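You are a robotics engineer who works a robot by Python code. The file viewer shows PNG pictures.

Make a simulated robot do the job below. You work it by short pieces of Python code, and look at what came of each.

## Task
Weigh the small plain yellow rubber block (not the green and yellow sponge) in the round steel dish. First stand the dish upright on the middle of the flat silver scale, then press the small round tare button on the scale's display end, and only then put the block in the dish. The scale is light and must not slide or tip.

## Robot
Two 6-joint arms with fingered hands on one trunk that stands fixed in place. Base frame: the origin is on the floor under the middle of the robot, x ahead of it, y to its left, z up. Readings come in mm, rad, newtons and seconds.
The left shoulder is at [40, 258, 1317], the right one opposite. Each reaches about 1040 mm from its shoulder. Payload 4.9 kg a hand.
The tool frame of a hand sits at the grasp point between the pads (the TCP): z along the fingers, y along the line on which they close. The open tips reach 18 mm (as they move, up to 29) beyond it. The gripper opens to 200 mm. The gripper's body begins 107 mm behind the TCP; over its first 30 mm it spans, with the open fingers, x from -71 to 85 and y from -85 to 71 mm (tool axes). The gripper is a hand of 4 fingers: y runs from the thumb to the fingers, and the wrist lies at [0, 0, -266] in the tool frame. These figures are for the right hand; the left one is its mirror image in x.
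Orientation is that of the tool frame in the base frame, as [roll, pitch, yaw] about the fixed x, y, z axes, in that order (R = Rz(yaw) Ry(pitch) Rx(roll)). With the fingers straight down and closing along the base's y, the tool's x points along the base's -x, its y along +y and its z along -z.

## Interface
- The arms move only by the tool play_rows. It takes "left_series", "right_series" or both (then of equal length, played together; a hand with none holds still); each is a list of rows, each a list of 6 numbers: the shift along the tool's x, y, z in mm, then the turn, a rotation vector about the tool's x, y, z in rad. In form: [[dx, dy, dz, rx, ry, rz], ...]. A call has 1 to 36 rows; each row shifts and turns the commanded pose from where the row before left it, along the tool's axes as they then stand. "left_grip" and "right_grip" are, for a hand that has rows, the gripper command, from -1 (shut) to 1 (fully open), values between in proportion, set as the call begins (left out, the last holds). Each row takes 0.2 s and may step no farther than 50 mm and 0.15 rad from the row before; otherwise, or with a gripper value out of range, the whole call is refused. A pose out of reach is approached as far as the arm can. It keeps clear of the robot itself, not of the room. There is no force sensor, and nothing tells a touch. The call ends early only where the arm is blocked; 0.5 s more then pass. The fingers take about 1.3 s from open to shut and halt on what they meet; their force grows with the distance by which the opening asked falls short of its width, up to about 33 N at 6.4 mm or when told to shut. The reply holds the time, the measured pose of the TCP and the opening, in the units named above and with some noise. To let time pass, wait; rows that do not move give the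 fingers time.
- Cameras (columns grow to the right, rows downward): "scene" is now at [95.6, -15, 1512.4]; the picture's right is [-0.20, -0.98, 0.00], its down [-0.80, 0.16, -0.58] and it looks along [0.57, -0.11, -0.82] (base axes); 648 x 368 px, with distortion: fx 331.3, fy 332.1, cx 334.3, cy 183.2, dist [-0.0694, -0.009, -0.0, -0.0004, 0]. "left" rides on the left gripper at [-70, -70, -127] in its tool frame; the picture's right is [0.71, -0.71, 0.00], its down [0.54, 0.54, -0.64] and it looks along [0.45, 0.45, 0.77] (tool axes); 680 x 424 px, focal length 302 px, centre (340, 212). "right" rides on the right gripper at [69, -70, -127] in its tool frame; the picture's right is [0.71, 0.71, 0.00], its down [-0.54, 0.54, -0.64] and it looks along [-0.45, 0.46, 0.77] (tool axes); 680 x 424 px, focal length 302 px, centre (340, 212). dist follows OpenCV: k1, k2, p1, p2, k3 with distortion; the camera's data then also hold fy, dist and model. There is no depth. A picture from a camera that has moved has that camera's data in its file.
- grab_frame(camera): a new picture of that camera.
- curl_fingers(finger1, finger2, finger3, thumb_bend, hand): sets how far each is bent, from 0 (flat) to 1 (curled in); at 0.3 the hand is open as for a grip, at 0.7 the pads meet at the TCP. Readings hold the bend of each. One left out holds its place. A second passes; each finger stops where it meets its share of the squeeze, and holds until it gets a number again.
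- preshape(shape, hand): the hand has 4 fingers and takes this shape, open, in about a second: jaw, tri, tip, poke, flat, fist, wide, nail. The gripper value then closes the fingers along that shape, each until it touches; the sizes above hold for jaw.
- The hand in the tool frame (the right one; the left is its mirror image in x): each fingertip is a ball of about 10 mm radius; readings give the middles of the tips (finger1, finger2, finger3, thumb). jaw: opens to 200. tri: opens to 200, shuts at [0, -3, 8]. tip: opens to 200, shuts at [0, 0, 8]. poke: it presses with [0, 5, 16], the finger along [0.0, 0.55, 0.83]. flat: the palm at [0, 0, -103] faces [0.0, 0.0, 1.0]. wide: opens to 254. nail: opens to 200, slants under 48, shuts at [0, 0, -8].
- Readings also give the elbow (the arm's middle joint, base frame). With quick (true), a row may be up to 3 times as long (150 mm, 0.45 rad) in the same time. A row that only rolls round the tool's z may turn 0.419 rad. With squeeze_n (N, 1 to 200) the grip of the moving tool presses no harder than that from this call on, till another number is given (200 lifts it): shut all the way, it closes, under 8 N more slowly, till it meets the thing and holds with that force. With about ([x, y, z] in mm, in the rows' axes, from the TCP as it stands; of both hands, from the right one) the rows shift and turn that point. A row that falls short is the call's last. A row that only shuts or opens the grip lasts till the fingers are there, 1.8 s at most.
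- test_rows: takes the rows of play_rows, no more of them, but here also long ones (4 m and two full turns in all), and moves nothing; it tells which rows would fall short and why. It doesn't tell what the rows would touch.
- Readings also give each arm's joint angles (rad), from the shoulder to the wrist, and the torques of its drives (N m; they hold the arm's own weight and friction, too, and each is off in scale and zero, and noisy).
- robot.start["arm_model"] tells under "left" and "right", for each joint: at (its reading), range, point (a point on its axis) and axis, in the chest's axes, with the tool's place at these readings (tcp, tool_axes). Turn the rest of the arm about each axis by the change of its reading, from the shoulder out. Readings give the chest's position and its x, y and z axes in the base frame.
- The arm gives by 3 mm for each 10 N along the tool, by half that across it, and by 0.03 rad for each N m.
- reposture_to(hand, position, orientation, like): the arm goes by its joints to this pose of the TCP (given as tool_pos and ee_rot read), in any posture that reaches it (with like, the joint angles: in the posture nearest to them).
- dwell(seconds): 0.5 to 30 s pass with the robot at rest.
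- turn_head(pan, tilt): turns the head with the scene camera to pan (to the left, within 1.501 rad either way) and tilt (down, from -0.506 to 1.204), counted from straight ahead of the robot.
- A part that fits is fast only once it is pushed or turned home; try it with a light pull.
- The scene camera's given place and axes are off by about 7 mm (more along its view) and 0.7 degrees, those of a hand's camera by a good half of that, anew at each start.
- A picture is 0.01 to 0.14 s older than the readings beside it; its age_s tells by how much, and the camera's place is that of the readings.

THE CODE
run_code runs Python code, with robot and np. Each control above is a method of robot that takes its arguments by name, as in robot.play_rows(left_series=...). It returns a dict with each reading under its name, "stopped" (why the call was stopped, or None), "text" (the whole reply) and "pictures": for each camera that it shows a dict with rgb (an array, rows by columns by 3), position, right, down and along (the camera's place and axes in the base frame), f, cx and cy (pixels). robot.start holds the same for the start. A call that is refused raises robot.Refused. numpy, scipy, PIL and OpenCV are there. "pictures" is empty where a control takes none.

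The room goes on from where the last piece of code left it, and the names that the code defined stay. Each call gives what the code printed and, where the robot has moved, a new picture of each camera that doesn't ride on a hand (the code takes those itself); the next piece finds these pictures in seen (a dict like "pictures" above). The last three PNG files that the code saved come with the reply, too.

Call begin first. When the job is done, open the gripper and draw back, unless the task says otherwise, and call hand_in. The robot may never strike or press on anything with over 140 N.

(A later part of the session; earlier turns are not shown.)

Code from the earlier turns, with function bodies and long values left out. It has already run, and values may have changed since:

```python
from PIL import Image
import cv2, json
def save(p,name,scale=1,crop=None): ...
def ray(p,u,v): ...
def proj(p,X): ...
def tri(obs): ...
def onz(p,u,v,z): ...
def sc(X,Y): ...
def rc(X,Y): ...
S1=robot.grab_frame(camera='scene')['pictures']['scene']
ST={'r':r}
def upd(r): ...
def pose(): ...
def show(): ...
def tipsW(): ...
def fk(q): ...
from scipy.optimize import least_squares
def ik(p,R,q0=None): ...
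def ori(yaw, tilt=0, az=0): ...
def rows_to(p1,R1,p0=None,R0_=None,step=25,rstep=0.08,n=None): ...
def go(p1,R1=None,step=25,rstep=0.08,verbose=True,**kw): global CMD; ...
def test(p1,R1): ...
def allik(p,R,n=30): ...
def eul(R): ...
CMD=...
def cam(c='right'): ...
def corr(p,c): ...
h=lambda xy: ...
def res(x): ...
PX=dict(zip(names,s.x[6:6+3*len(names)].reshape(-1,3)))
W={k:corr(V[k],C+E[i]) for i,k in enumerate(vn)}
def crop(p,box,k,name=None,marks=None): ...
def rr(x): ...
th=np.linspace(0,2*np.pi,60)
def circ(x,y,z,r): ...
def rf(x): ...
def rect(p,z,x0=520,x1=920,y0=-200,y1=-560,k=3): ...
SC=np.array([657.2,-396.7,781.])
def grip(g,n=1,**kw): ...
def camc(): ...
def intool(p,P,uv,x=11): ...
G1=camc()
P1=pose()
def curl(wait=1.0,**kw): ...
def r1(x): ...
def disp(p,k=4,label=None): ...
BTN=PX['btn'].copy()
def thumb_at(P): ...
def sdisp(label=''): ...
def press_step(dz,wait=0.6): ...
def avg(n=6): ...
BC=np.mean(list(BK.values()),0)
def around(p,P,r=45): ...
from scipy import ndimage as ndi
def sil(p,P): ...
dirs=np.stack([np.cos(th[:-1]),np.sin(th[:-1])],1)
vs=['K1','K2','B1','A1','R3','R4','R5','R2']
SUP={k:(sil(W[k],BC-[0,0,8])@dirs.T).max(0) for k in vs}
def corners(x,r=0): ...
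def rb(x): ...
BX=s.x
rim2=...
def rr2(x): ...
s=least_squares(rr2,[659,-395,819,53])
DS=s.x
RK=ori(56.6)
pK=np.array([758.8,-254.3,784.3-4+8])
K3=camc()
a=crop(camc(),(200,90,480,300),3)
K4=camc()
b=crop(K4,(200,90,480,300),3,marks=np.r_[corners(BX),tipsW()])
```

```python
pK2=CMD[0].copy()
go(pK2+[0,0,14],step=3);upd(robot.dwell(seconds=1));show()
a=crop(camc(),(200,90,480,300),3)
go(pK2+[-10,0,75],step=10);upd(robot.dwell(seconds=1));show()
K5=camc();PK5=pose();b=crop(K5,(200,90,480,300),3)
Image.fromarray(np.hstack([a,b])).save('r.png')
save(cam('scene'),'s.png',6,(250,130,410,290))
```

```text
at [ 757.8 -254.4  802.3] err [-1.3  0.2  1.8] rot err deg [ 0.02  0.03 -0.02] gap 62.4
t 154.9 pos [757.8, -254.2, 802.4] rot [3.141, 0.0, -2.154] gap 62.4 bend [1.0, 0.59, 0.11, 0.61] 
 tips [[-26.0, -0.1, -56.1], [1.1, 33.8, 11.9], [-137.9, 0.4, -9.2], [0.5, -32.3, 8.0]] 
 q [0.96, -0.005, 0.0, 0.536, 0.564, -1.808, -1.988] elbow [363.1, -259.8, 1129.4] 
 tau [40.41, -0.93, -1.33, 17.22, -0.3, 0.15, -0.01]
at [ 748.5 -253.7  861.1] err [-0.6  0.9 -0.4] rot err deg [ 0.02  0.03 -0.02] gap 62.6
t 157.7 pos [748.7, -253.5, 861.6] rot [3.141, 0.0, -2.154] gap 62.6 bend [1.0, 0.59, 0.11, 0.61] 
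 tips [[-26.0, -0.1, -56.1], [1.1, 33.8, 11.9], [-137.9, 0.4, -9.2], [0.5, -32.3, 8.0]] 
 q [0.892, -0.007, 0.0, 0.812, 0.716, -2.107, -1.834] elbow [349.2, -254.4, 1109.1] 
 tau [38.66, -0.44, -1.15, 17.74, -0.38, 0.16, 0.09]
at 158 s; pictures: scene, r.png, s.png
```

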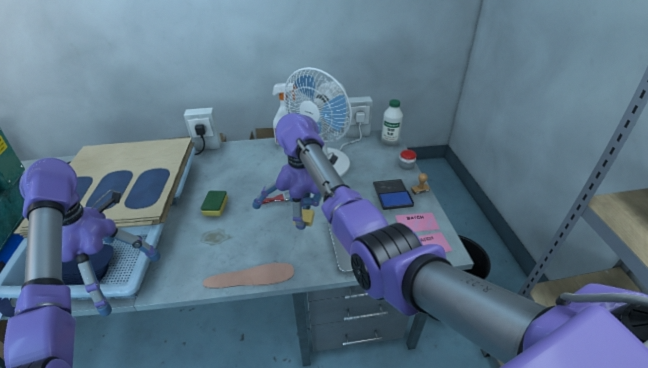

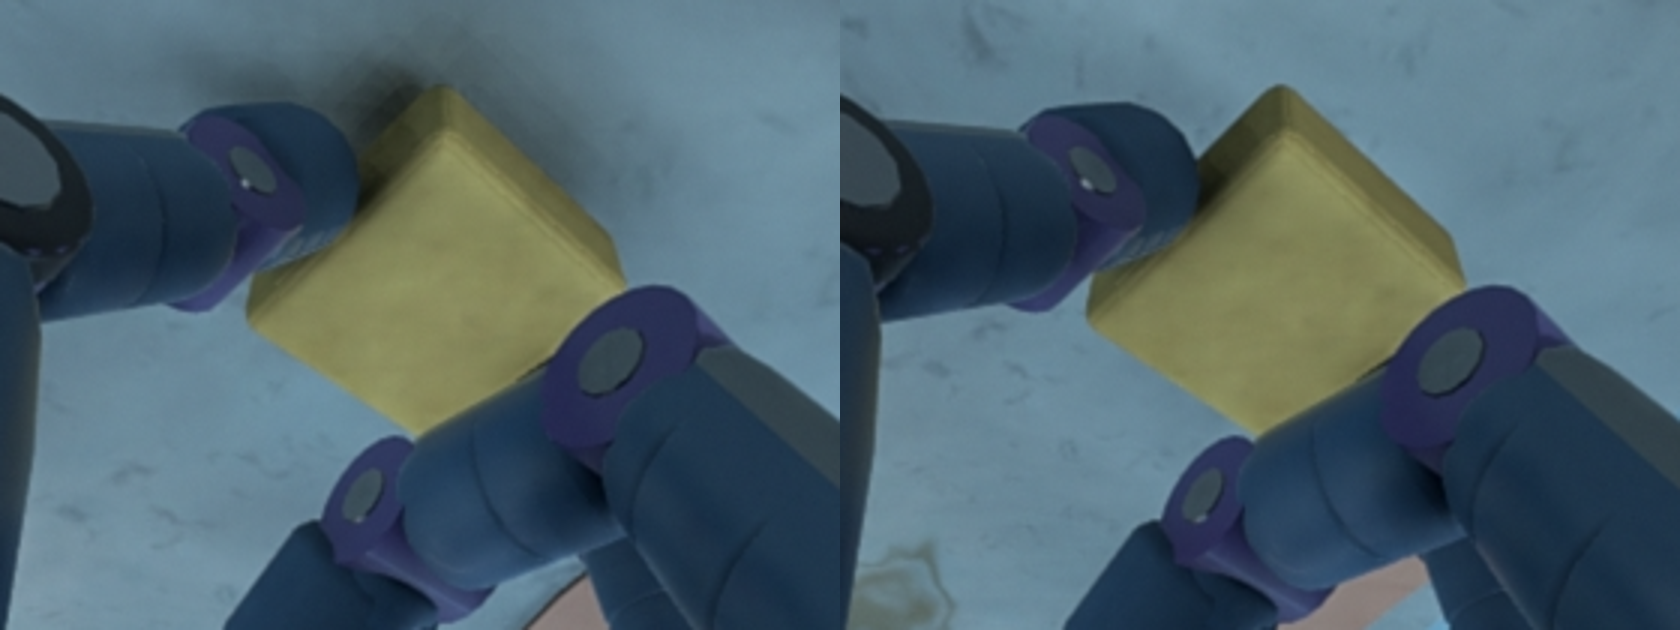

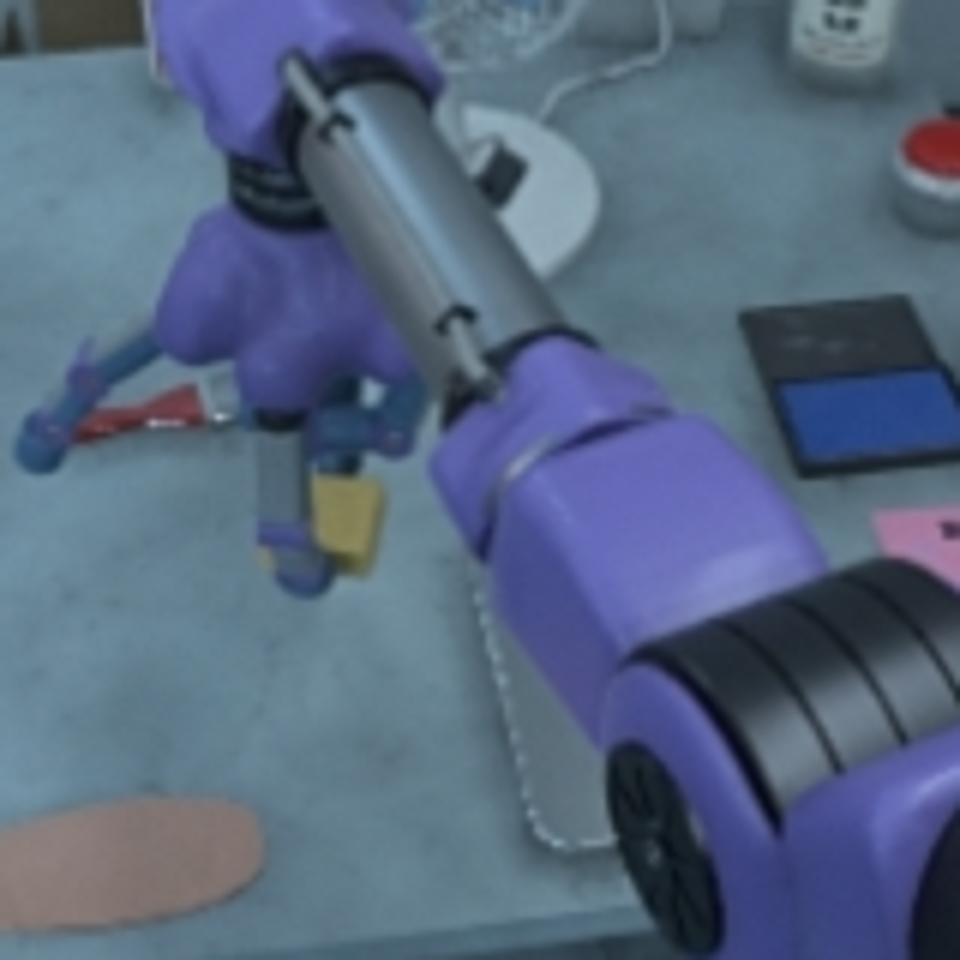

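```python
go(CMD[0]+[0,0,15],step=10)
RK2=ori(45)
cen=np.array([DS[0],DS[1],0])-RK2@np.array([0.6,0.7,0])
go(cen+[0,0,876],RK2,step=14)
go(cen+[0,0,845],step=8);upd(robot.dwell(seconds=0.8));show();print(tipsW())
M1=camc();crop(M1,(0,0,680,424),2,'r.png',marks=np.r_[circ(*DS),tipsW()])
save(cam('scene'),'s.png',6,(290,130,450,290))
```

```text
at [ 749.4 -252.5  875.4] err [ 0.3  2.1 -1.1] rot err deg [ 0.02  0.03 -0.02] gap 62.6
at [ 659.1 -394.8  878.1] err [-1.01  0.47  2.1 ] rot err deg [ 0.19  0.02 -0.05] gap 62.6
at [ 660.7 -395.3  847.5] err [ 0.59 -0.03  2.5 ] rot err deg [ 0.19  0.1  -0.05] gap 62.6
t 163.3 pos [660.7, -395.4, 847.6] rot [3.139, 0.001, -2.357] gap 62.6 bend [1.0, 0.59, 0.11, 0.61] 
 tips [[-26.0, -0.1, -56.1], [1.1, 33.8, 11.9], [-137.9, 0.4, -9.2], [0.5, -32.3, 8.0]] 
 q [0.6, 0.258, 0.0, 1.23, 1.087, -2.334, -1.581] elbow [269.9, -353.1, 1035.5] 
 tau [32.16, 8.68, -1.87, 17.3, -0.23, 0.14, 0.0]
[[ 679.23 -377.24  903.73]
 [ 636.03 -372.23  835.79]
 [ 758.02 -297.71  856.94]
 [ 683.16 -418.59  839.52]]
at 163 s; pictures: scene, r.png, s.png
```

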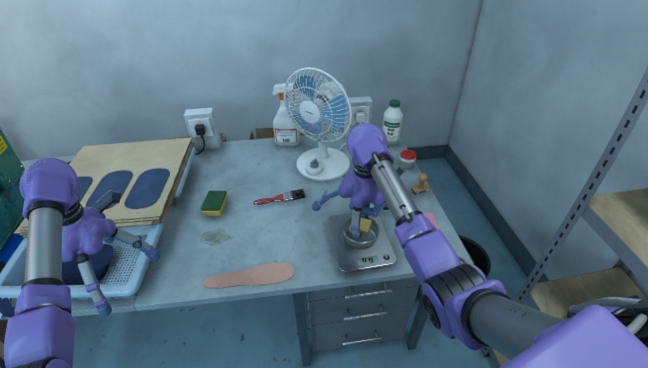

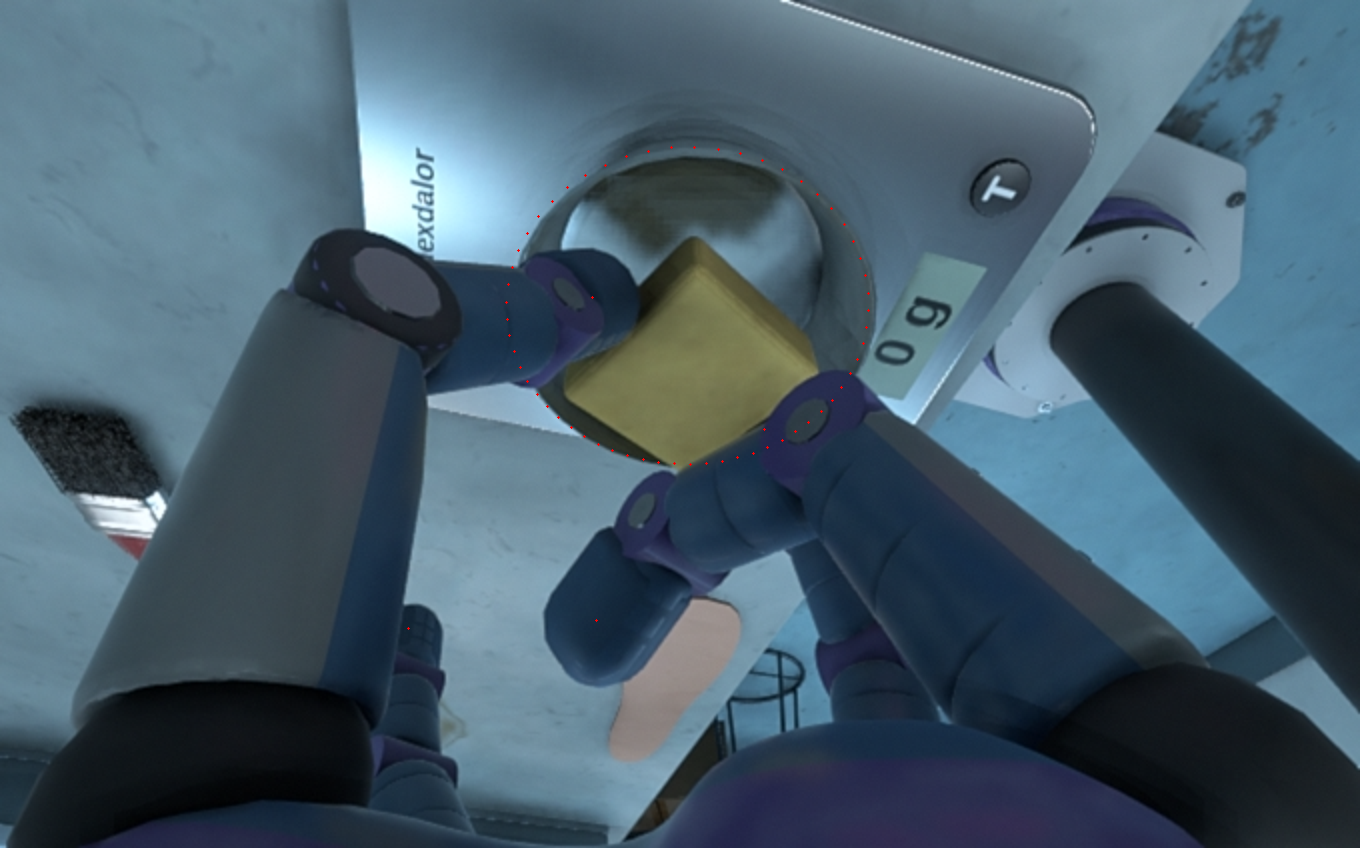

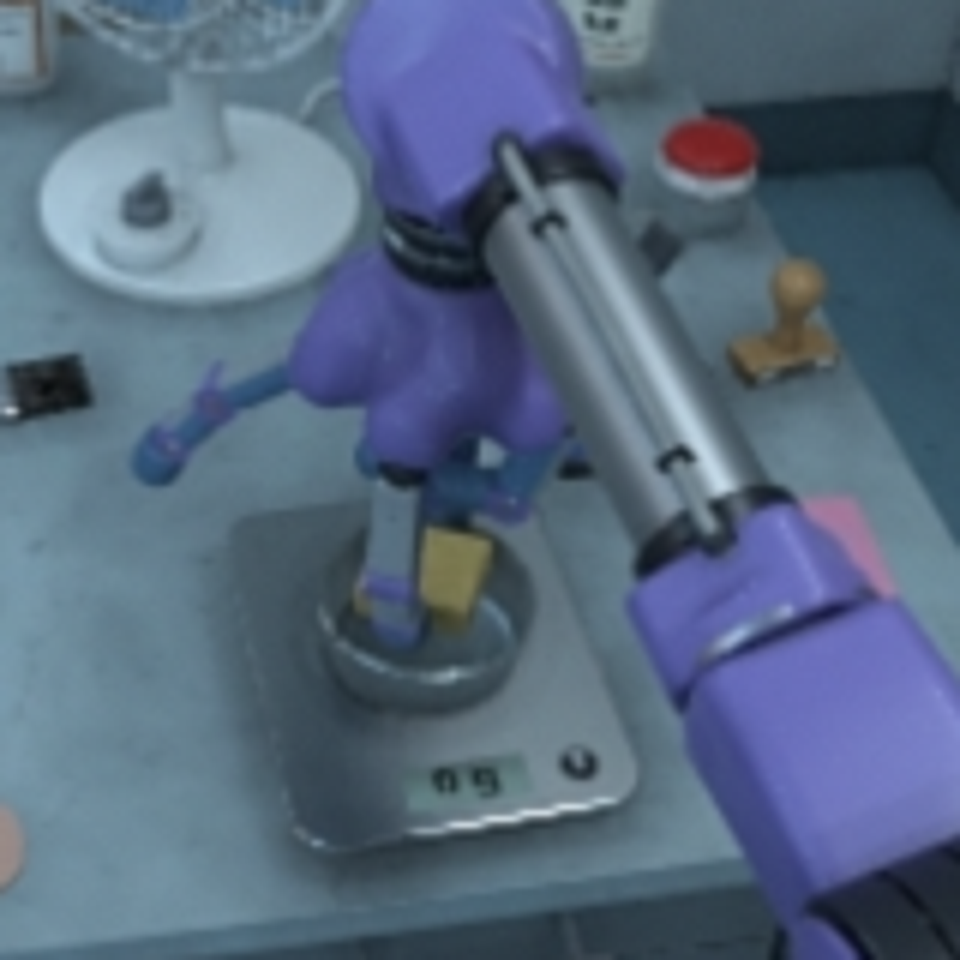

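```python
print(proj(M1,BTN)*2)
cen2=cen+[-2.0,0,0]
def low(z,wait=0.7):
    go(cen2+[0,0,z],step=3,verbose=False);upd(robot.dwell(seconds=wait));r=ST['r']
    print(z,r['right_tool_pos'],r['right_fingertips'][1],r['right_fingertips'][3])
    p=camc();return np.hstack([crop(p,(220,90,520,260),2),cv2.resize(crop(cam('scene'),(330,200,400,275),5),(318,340))])
ims=[low(z) for z in(822,816,813)]
Image.fromarray(np.vstack(ims)).save('d.png')
```

```text
[[994.83 185.43]]
822 [657.9, -395.8, 824.0] [1.1, 33.8, 11.9] [0.5, -32.3, 8.0]
816 [658.0, -395.1, 821.3] [1.2, 33.1, 12.8] [-0.3, -32.5, 8.3]
813 [658.4, -394.0, 821.1] [1.9, 32.7, 12.2] [-0.2, -31.7, 8.1]
at 169 s; pictures: scene, d.png
```

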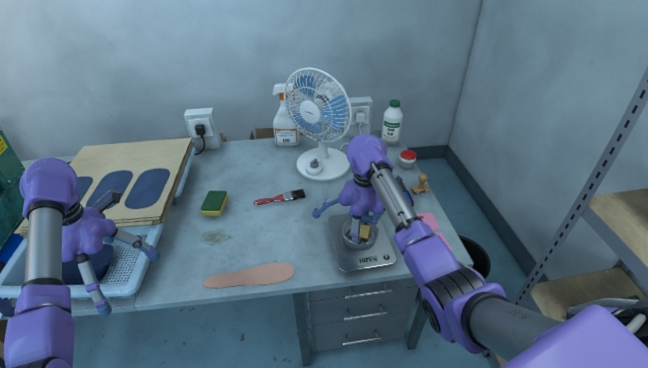

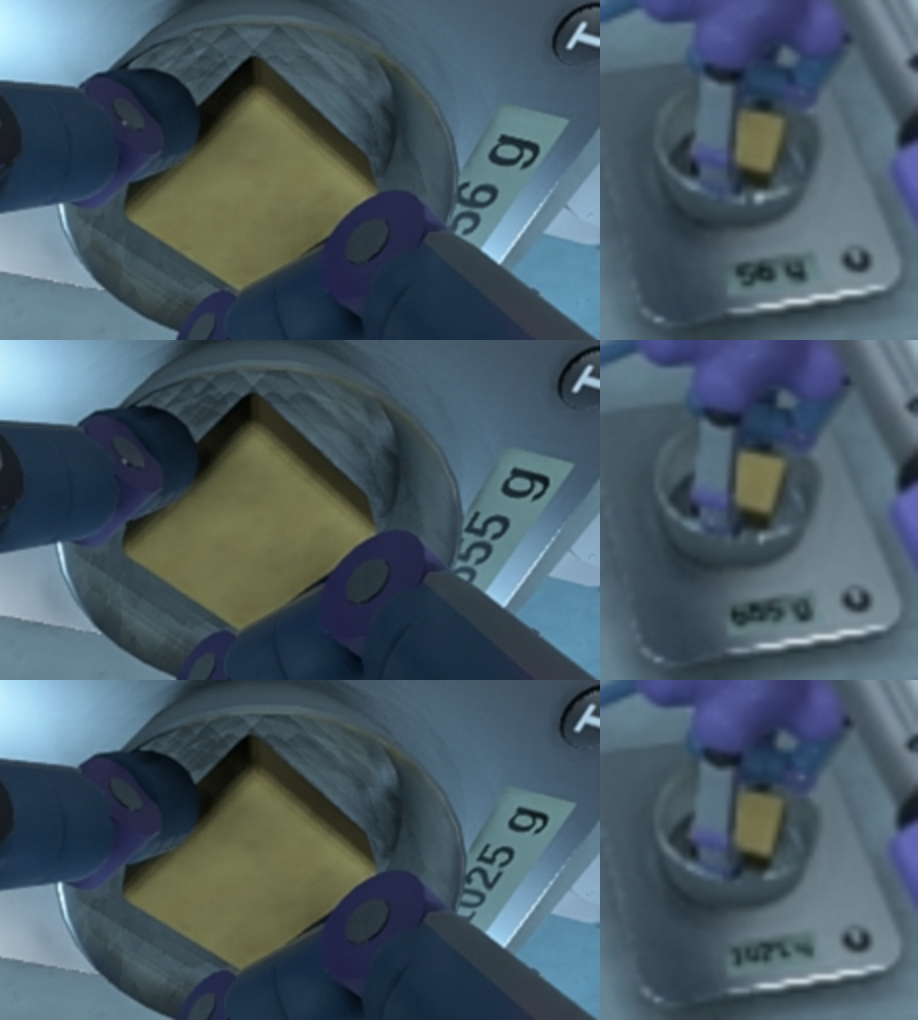

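```python
a=low(826);p=camc();crop(p,(180,40,560,300),4,'r.png',marks=np.r_[circ(*DS),circ(DS[0],DS[1],785,43),list(PX.values())]);show();M2=p;PM2=pose()
save(cam('scene'),'s.png',10,(320,190,410,280))
```

```text
826 [656.8, -395.7, 826.9] [2.4, 32.8, 12.3] [-0.4, -31.4, 10.7]
t 171.4 pos [656.8, -395.7, 826.9] rot [3.139, -0.001, -2.356] gap 64.0 bend [1.0, 0.59, 0.11, 0.62] 
 tips [[-26.0, -0.1, -56.1], [2.4, 32.8, 12.3], [-137.9, 0.4, -9.2], [-0.4, -31.4, 10.7]] 
 q [0.581, 0.255, 0.0, 1.211, 1.04, -2.269, -1.627] elbow [264.6, -354.1, 1034.5] 
 tau [33.12, 8.44, -1.41, 17.23, -0.09, 0.2, 0.04]
at 171 s; pictures: scene, r.png, s.png
```

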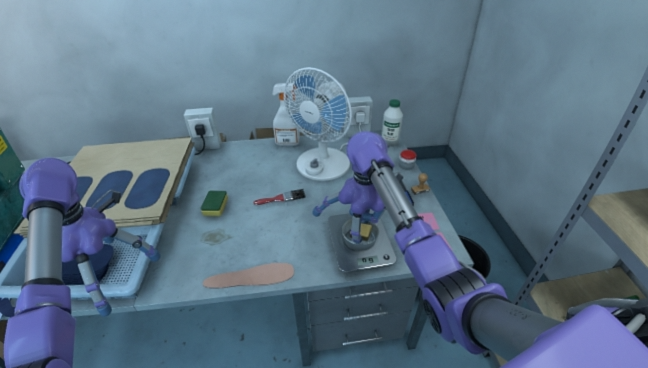

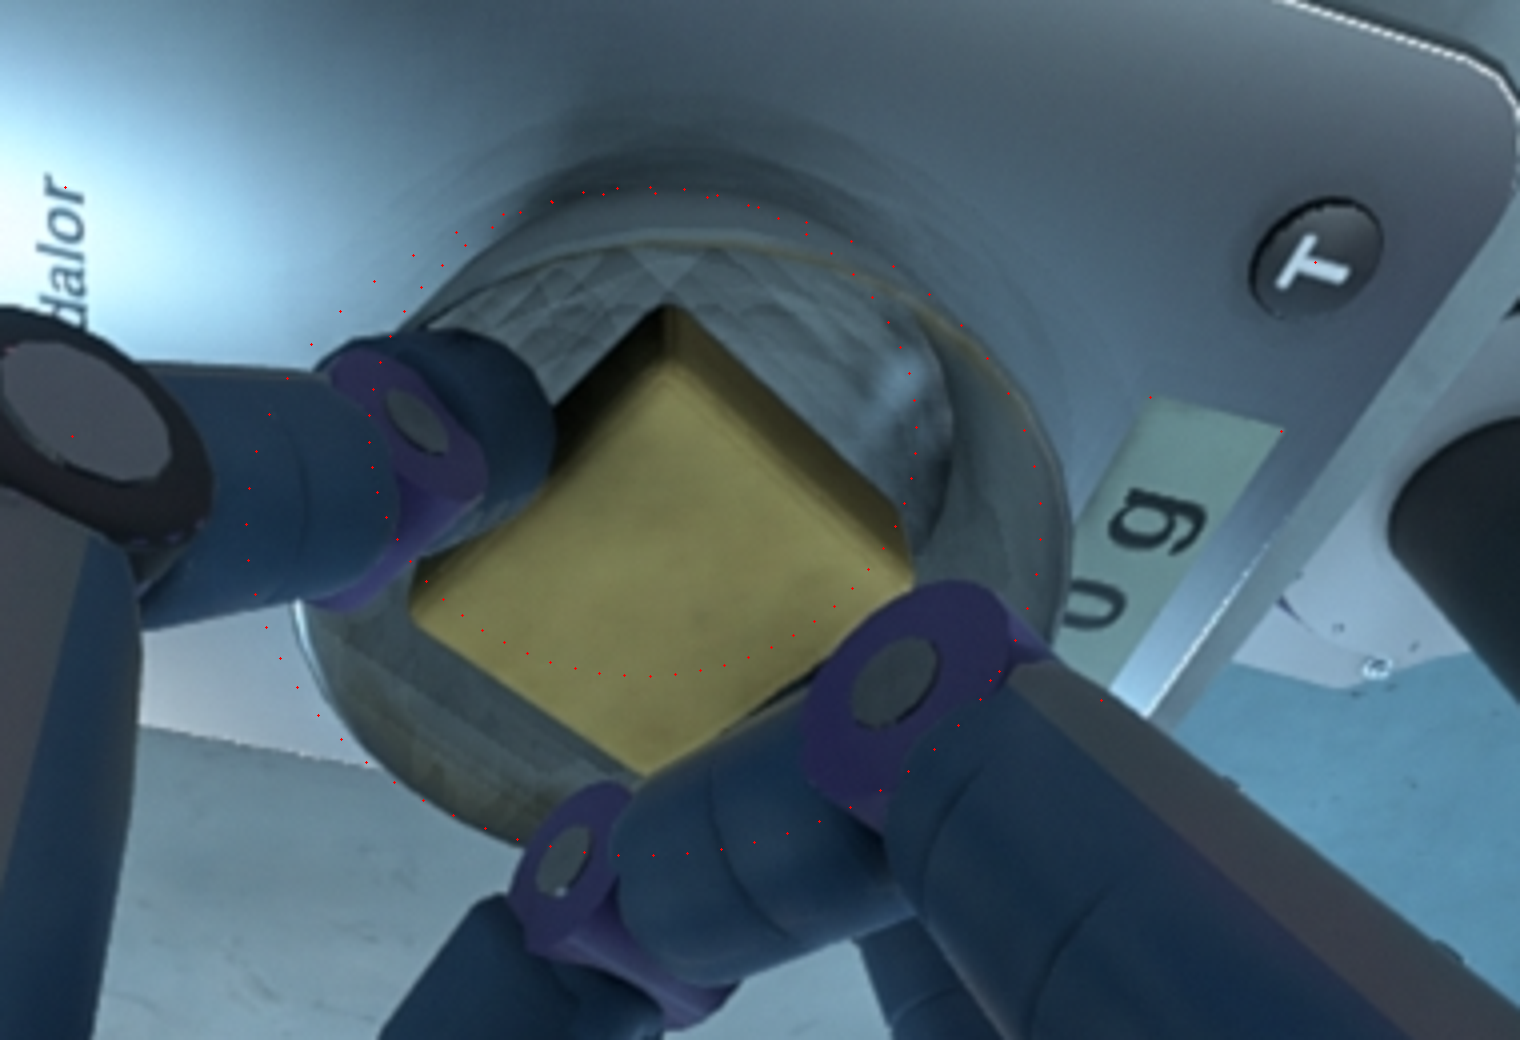

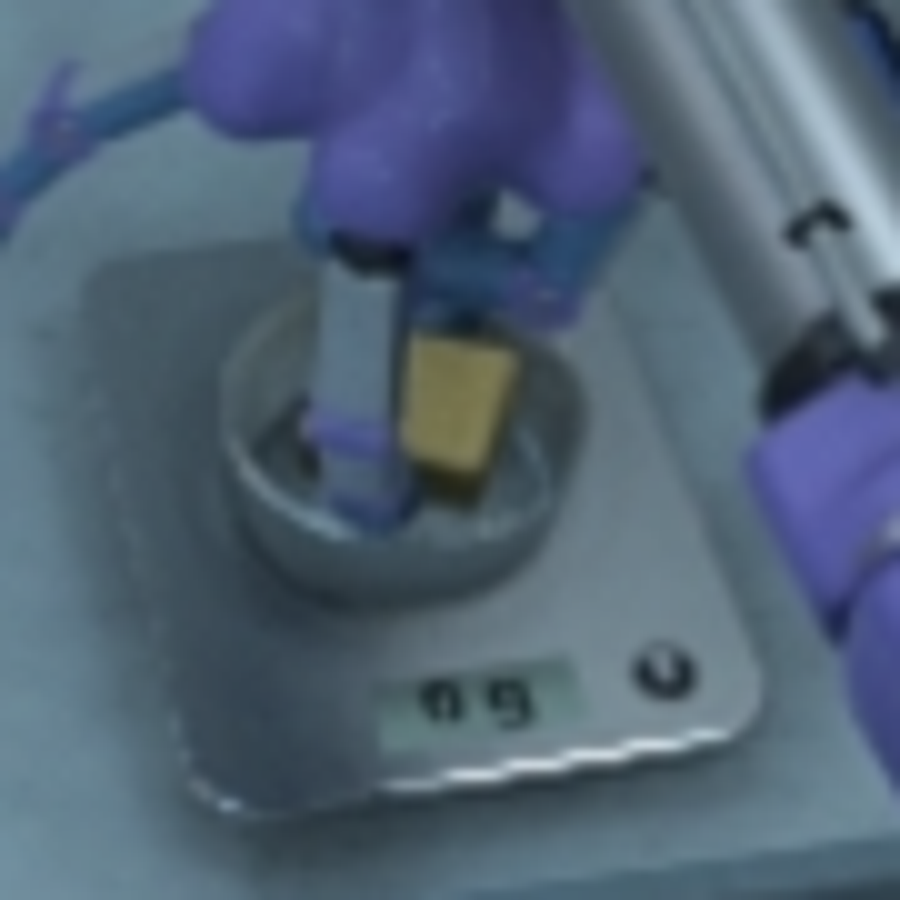

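```python
pts=[(295,610),(330,705),(400,775),(500,840),(1070,560),(1058,470),(1010,390),(930,305),(800,250),(660,232),(540,252),(450,300)]
s1=least_squares(lambda x:[np.linalg.norm(onz(M2,180+(u+.5)/4-.5,40+(v+.5)/4-.5,819.4)[:2]-x[:2])-53.2 for u,v in pts],[655,-394]);print(s1.x,s1.fun)
mid=tipsW()[[1,3]].mean(0);print('mid',mid)
cen2=CMD[0]*[1,1,0]+np.r_[(s1.x-mid[:2])*0.7,0];print(cen2)
ims=[low(824.5)]
def look():
    r=ST['r'];print(r['right_tool_pos'],r['right_fingertips'][1],r['right_fingertips'][3],r['right_bend'])
    return np.hstack([crop(camc(),(220,90,520,260),2),cv2.resize(crop(cam('scene'),(330,200,400,275),5),(318,340))])
for sq in(4,1):
    upd(robot.play_rows(right_series=[[0]*6],squeeze_n=sq));upd(robot.dwell(seconds=2.5));ims.append(look())
Image.fromarray(np.vstack(ims)).save('d.png')
```

```text
[ 654.4  -390.84] [-0.19  0.25 -0.99 -0.1   0.09 -0.04 -0.86 -0.14 -0.36  0.19  0.47 -0.2 ]
mid [ 655.57 -395.9   815.4 ]
[ 657.3  -391.73    0.  ]
824.5 [658.3, -391.1, 825.6] [1.6, 35.1, 12.7] [-0.4, -30.0, 7.4]
[658.3, -391.1, 825.4] [2.8, 32.2, 10.4] [-0.5, -35.1, 10.0] [1.0, 0.6, 0.11, 0.61]
[658.3, -391.1, 825.4] [2.0, 33.0, 10.9] [-0.1, -34.7, 8.8] [1.0, 0.6, 0.04, 0.61]
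at 179 s; pictures: scene, d.png
```

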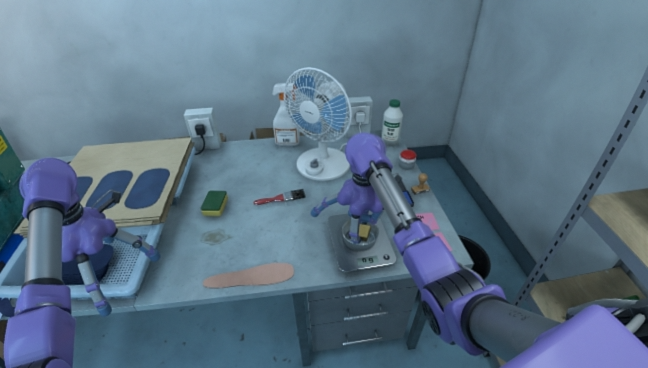

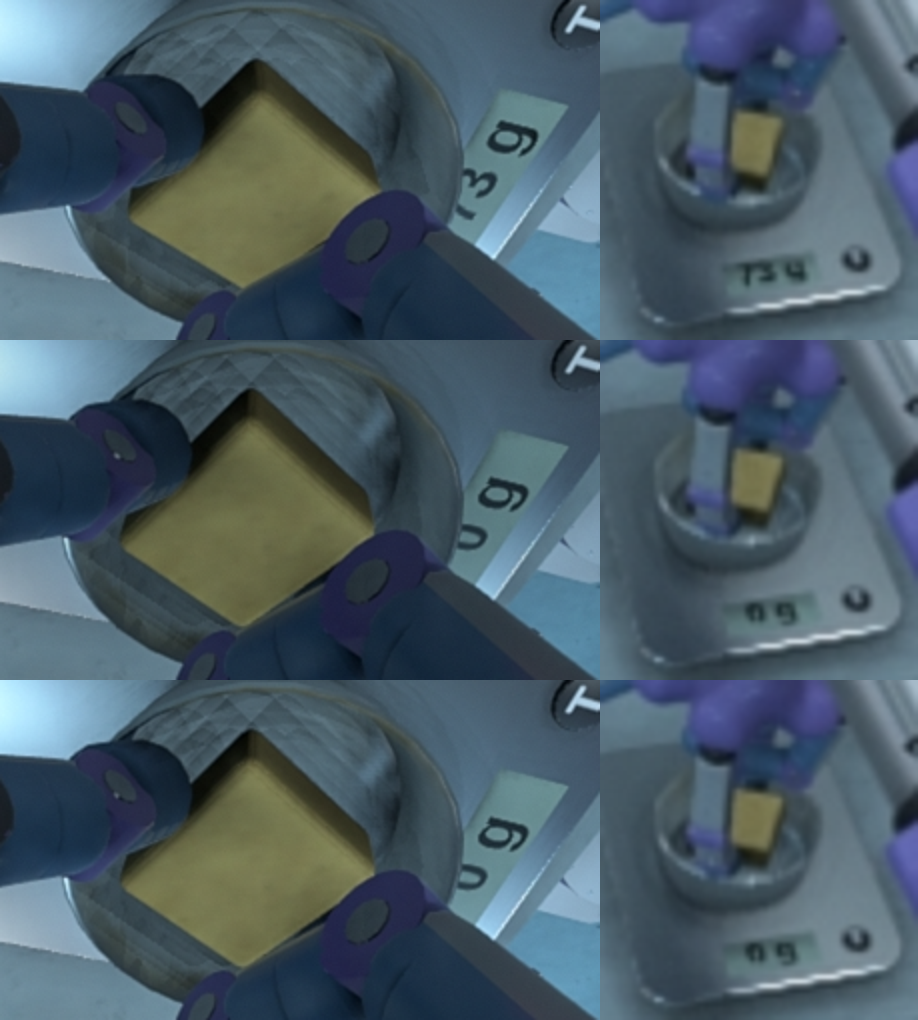

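```python
upd(robot.play_rows(right_series=[[0]*6],squeeze_n=12));upd(robot.dwell(seconds=1));ims=[look()]
save(cam('scene'),'s0.png',10,(320,190,410,280))
curl(wait=2,finger2=0.62);ims.append(look())
Image.fromarray(np.vstack(ims)).save('d.png')
save(cam('scene'),'s.png',10,(320,190,410,280))
```

```text
[658.3, -391.1, 825.4] [2.0, 33.0, 10.9] [-0.1, -34.7, 8.8] [1.0, 0.6, 0.12, 0.61]
bend [1.0, 0.62, 0.12, 0.61] tips [[-26.0, -0.1, -56.1], [0.4, 30.1, 9.5], [-136.6, 0.2, -8.7], [0.0, -33.5, 8.6]] gap 63.3
[658.3, -391.1, 825.6] [0.4, 30.1, 9.5] [0.0, -33.5, 8.6] [1.0, 0.62, 0.12, 0.61]
at 183 s; pictures: scene, s0.png, d.png, s.png
```

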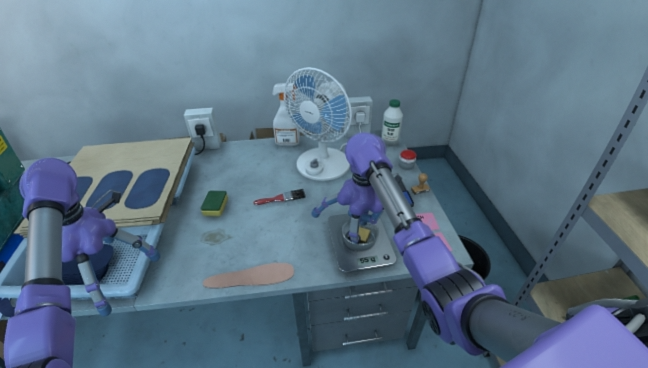

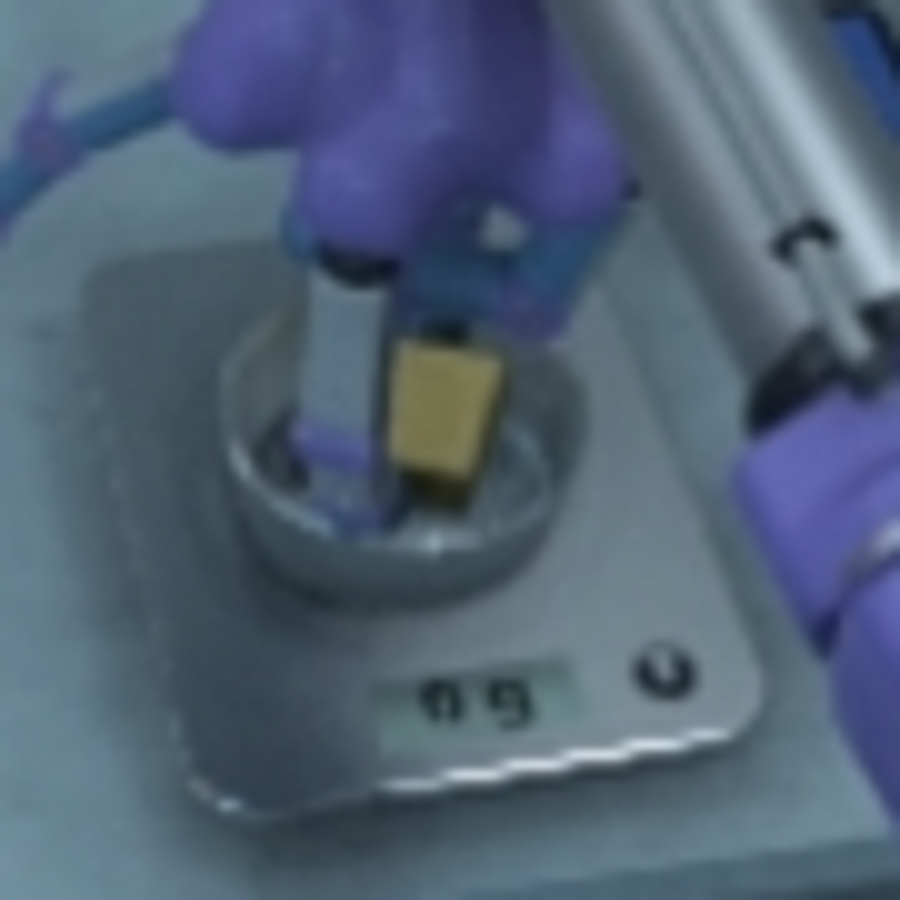

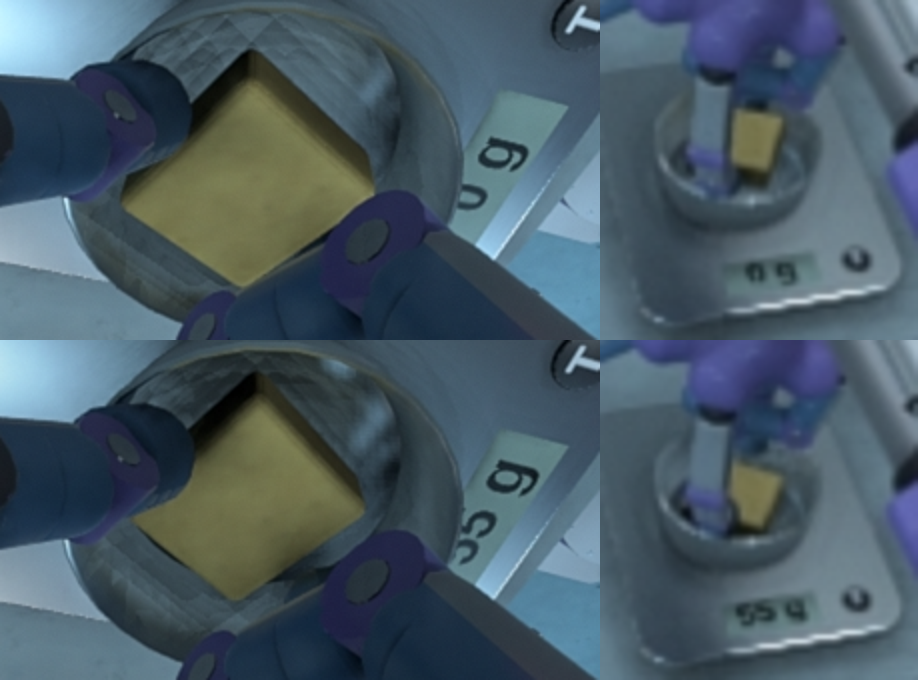

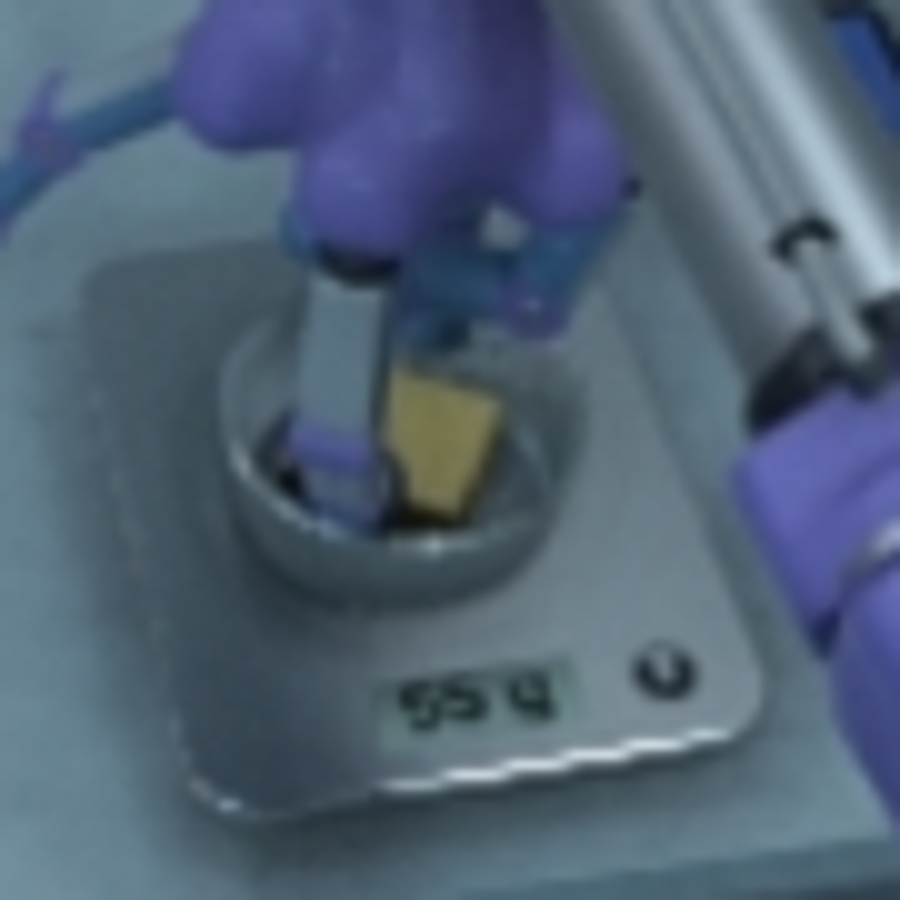

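```python
go(CMD[0]+[0,0,30],step=5)
go(CMD[0]+[-10,0,65],step=15)
upd(robot.play_rows(right_series=[[0]*6],squeeze_n=200))
curl(wait=1.5,finger1=0.35)
upd(robot.preshape(shape='jaw',hand='right'));grip(1.0);upd(robot.dwell(seconds=1))
go([690,-370,920],ori(105,10,-12),rstep=0.12);upd(robot.dwell(seconds=1));show()
Fn=camc();crop(Fn,(0,0,680,424),2,'r.png',marks=np.r_[circ(SC[0],SC[1],819.4,53),list(PX.values())])
Image.fromarray(np.hstack([rect(Fn,781,520,800,-260,-520,3),rect(W['R5'],781,520,800,-260,-520,3)])).save('rect.png')
```

```text
at [ 656.9 -391.2  855.4] err [-0.4   0.53  0.9 ] rot err deg [0.06 0.15 0.01] gap 63.2
at [ 647.9 -390.2  921.7] err [0.6  1.53 2.2 ] rot err deg [ 0.06 -0.02  0.01] gap 63.2
bend [0.43, 0.62, 0.12, 0.61] tips [[77.1, 0.1, 13.0], [0.4, 30.1, 9.5], [-136.6, 0.2, -8.7], [0.0, -33.5, 8.6]] gap 68.5
gap 199.1 [0.3, 0.3, 0.3, 0.3] [[108.8, -0.1, 8.1], [0.2, 108.7, 8.4], [-109.9, 0.5, 9.4], [0.7, -109.3, 7.7]]
at [ 689.5 -369.5  919.8] err [-0.5  0.5 -0.2] rot err deg [-0.18  0.2  -0.01] gap 199.8
t 194.8 pos [689.3, -369.4, 919.8] rot [-2.992, -0.083, -1.318] gap 199.8 bend [0.3, 0.3, 0.3, 0.3] 
 tips [[108.8, -0.1, 8.1], [0.2, 108.7, 8.4], [-109.9, 0.5, 9.4], [0.7, -109.3, 7.7]] 
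 q [0.607, 0.218, 0.0, 1.417, 1.047, -2.361, -2.567] elbow [276.8, -341.7, 1034.9] 
 tau [32.43, 6.59, -1.79, 16.42, -0.23, 0.28, 0.08]
at 195 s; pictures: scene, r.png, rect.png
```

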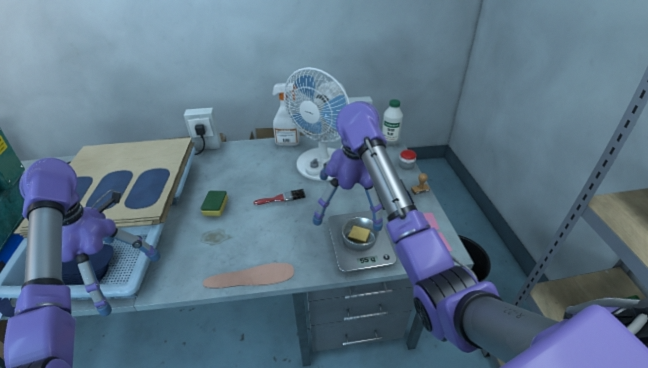

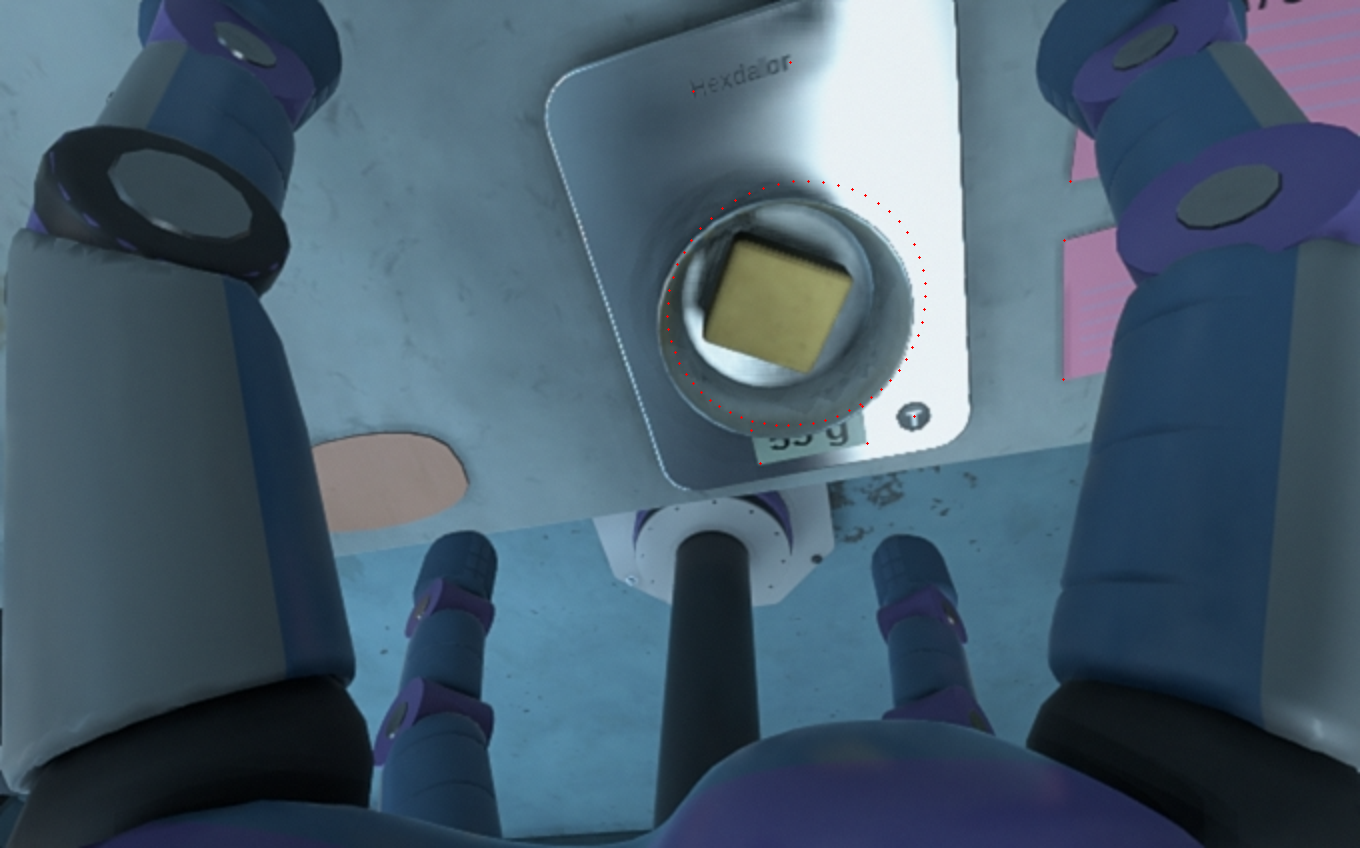

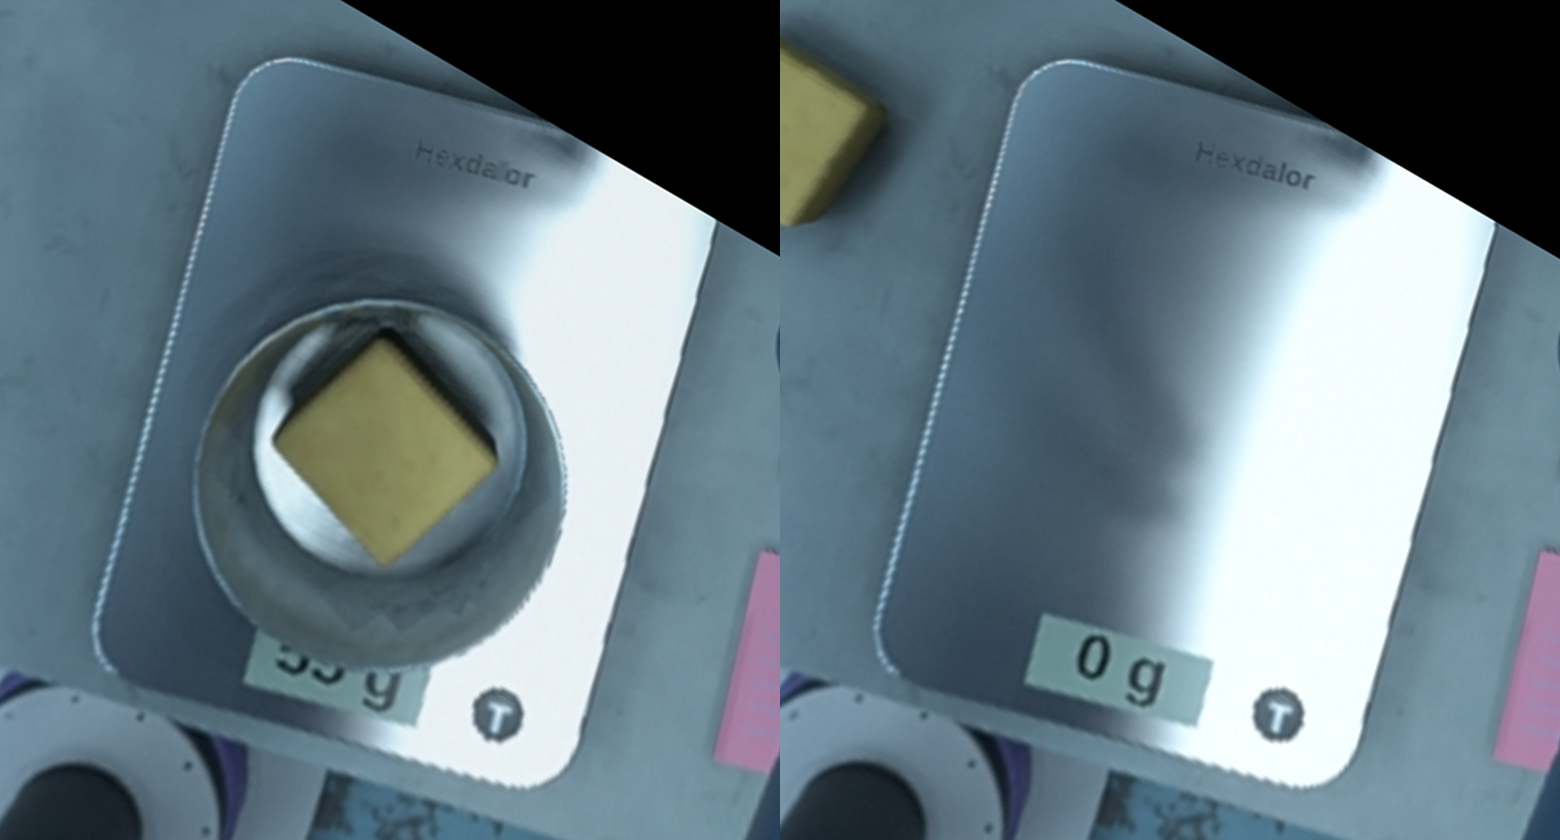

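```python
go([650,-390,940],ori(-15,18,-14),rstep=0.13)
p=camc();Image.fromarray(disp(p)).save('d.png')
go([560,-470,1030],ori(-20,30,-20),step=20);upd(robot.dwell(seconds=2));show()
S9=cam('scene')
Image.fromarray(np.vstack([crop(S1,(170,60,480,300),3),crop(S9,(170,60,480,300),3)])).save('s.png')
save(cam(),'r.png',2)
```

```text
at [ 650.8 -390.   940.6] err [0.8 0.  0.6] rot err deg [-0.11  0.04 -0.37] gap 199.8
at [ 561.7 -468.3 1031.5] err [1.7 1.7 1.5] rot err deg [-0.11  0.08 -0.16] gap 199.8
t 202.7 pos [561.7, -468.7, 1031.4] rot [-3.14, 0.522, 2.791] gap 199.8 bend [0.3, 0.3, 0.3, 0.3] 
 tips [[108.8, -0.1, 8.1], [0.2, 108.7, 8.4], [-109.9, 0.5, 9.4], [0.7, -109.3, 7.7]] 
 q [0.105, 1.042, 0.0, 2.126, 1.395, -1.915, -0.166] elbow [93.3, -579.5, 1130.4] 
 tau [17.94, 22.71, -1.31, 8.5, -0.9, 0.23, 0.05]
at 203 s; pictures: scene, d.png, s.png, r.png
```

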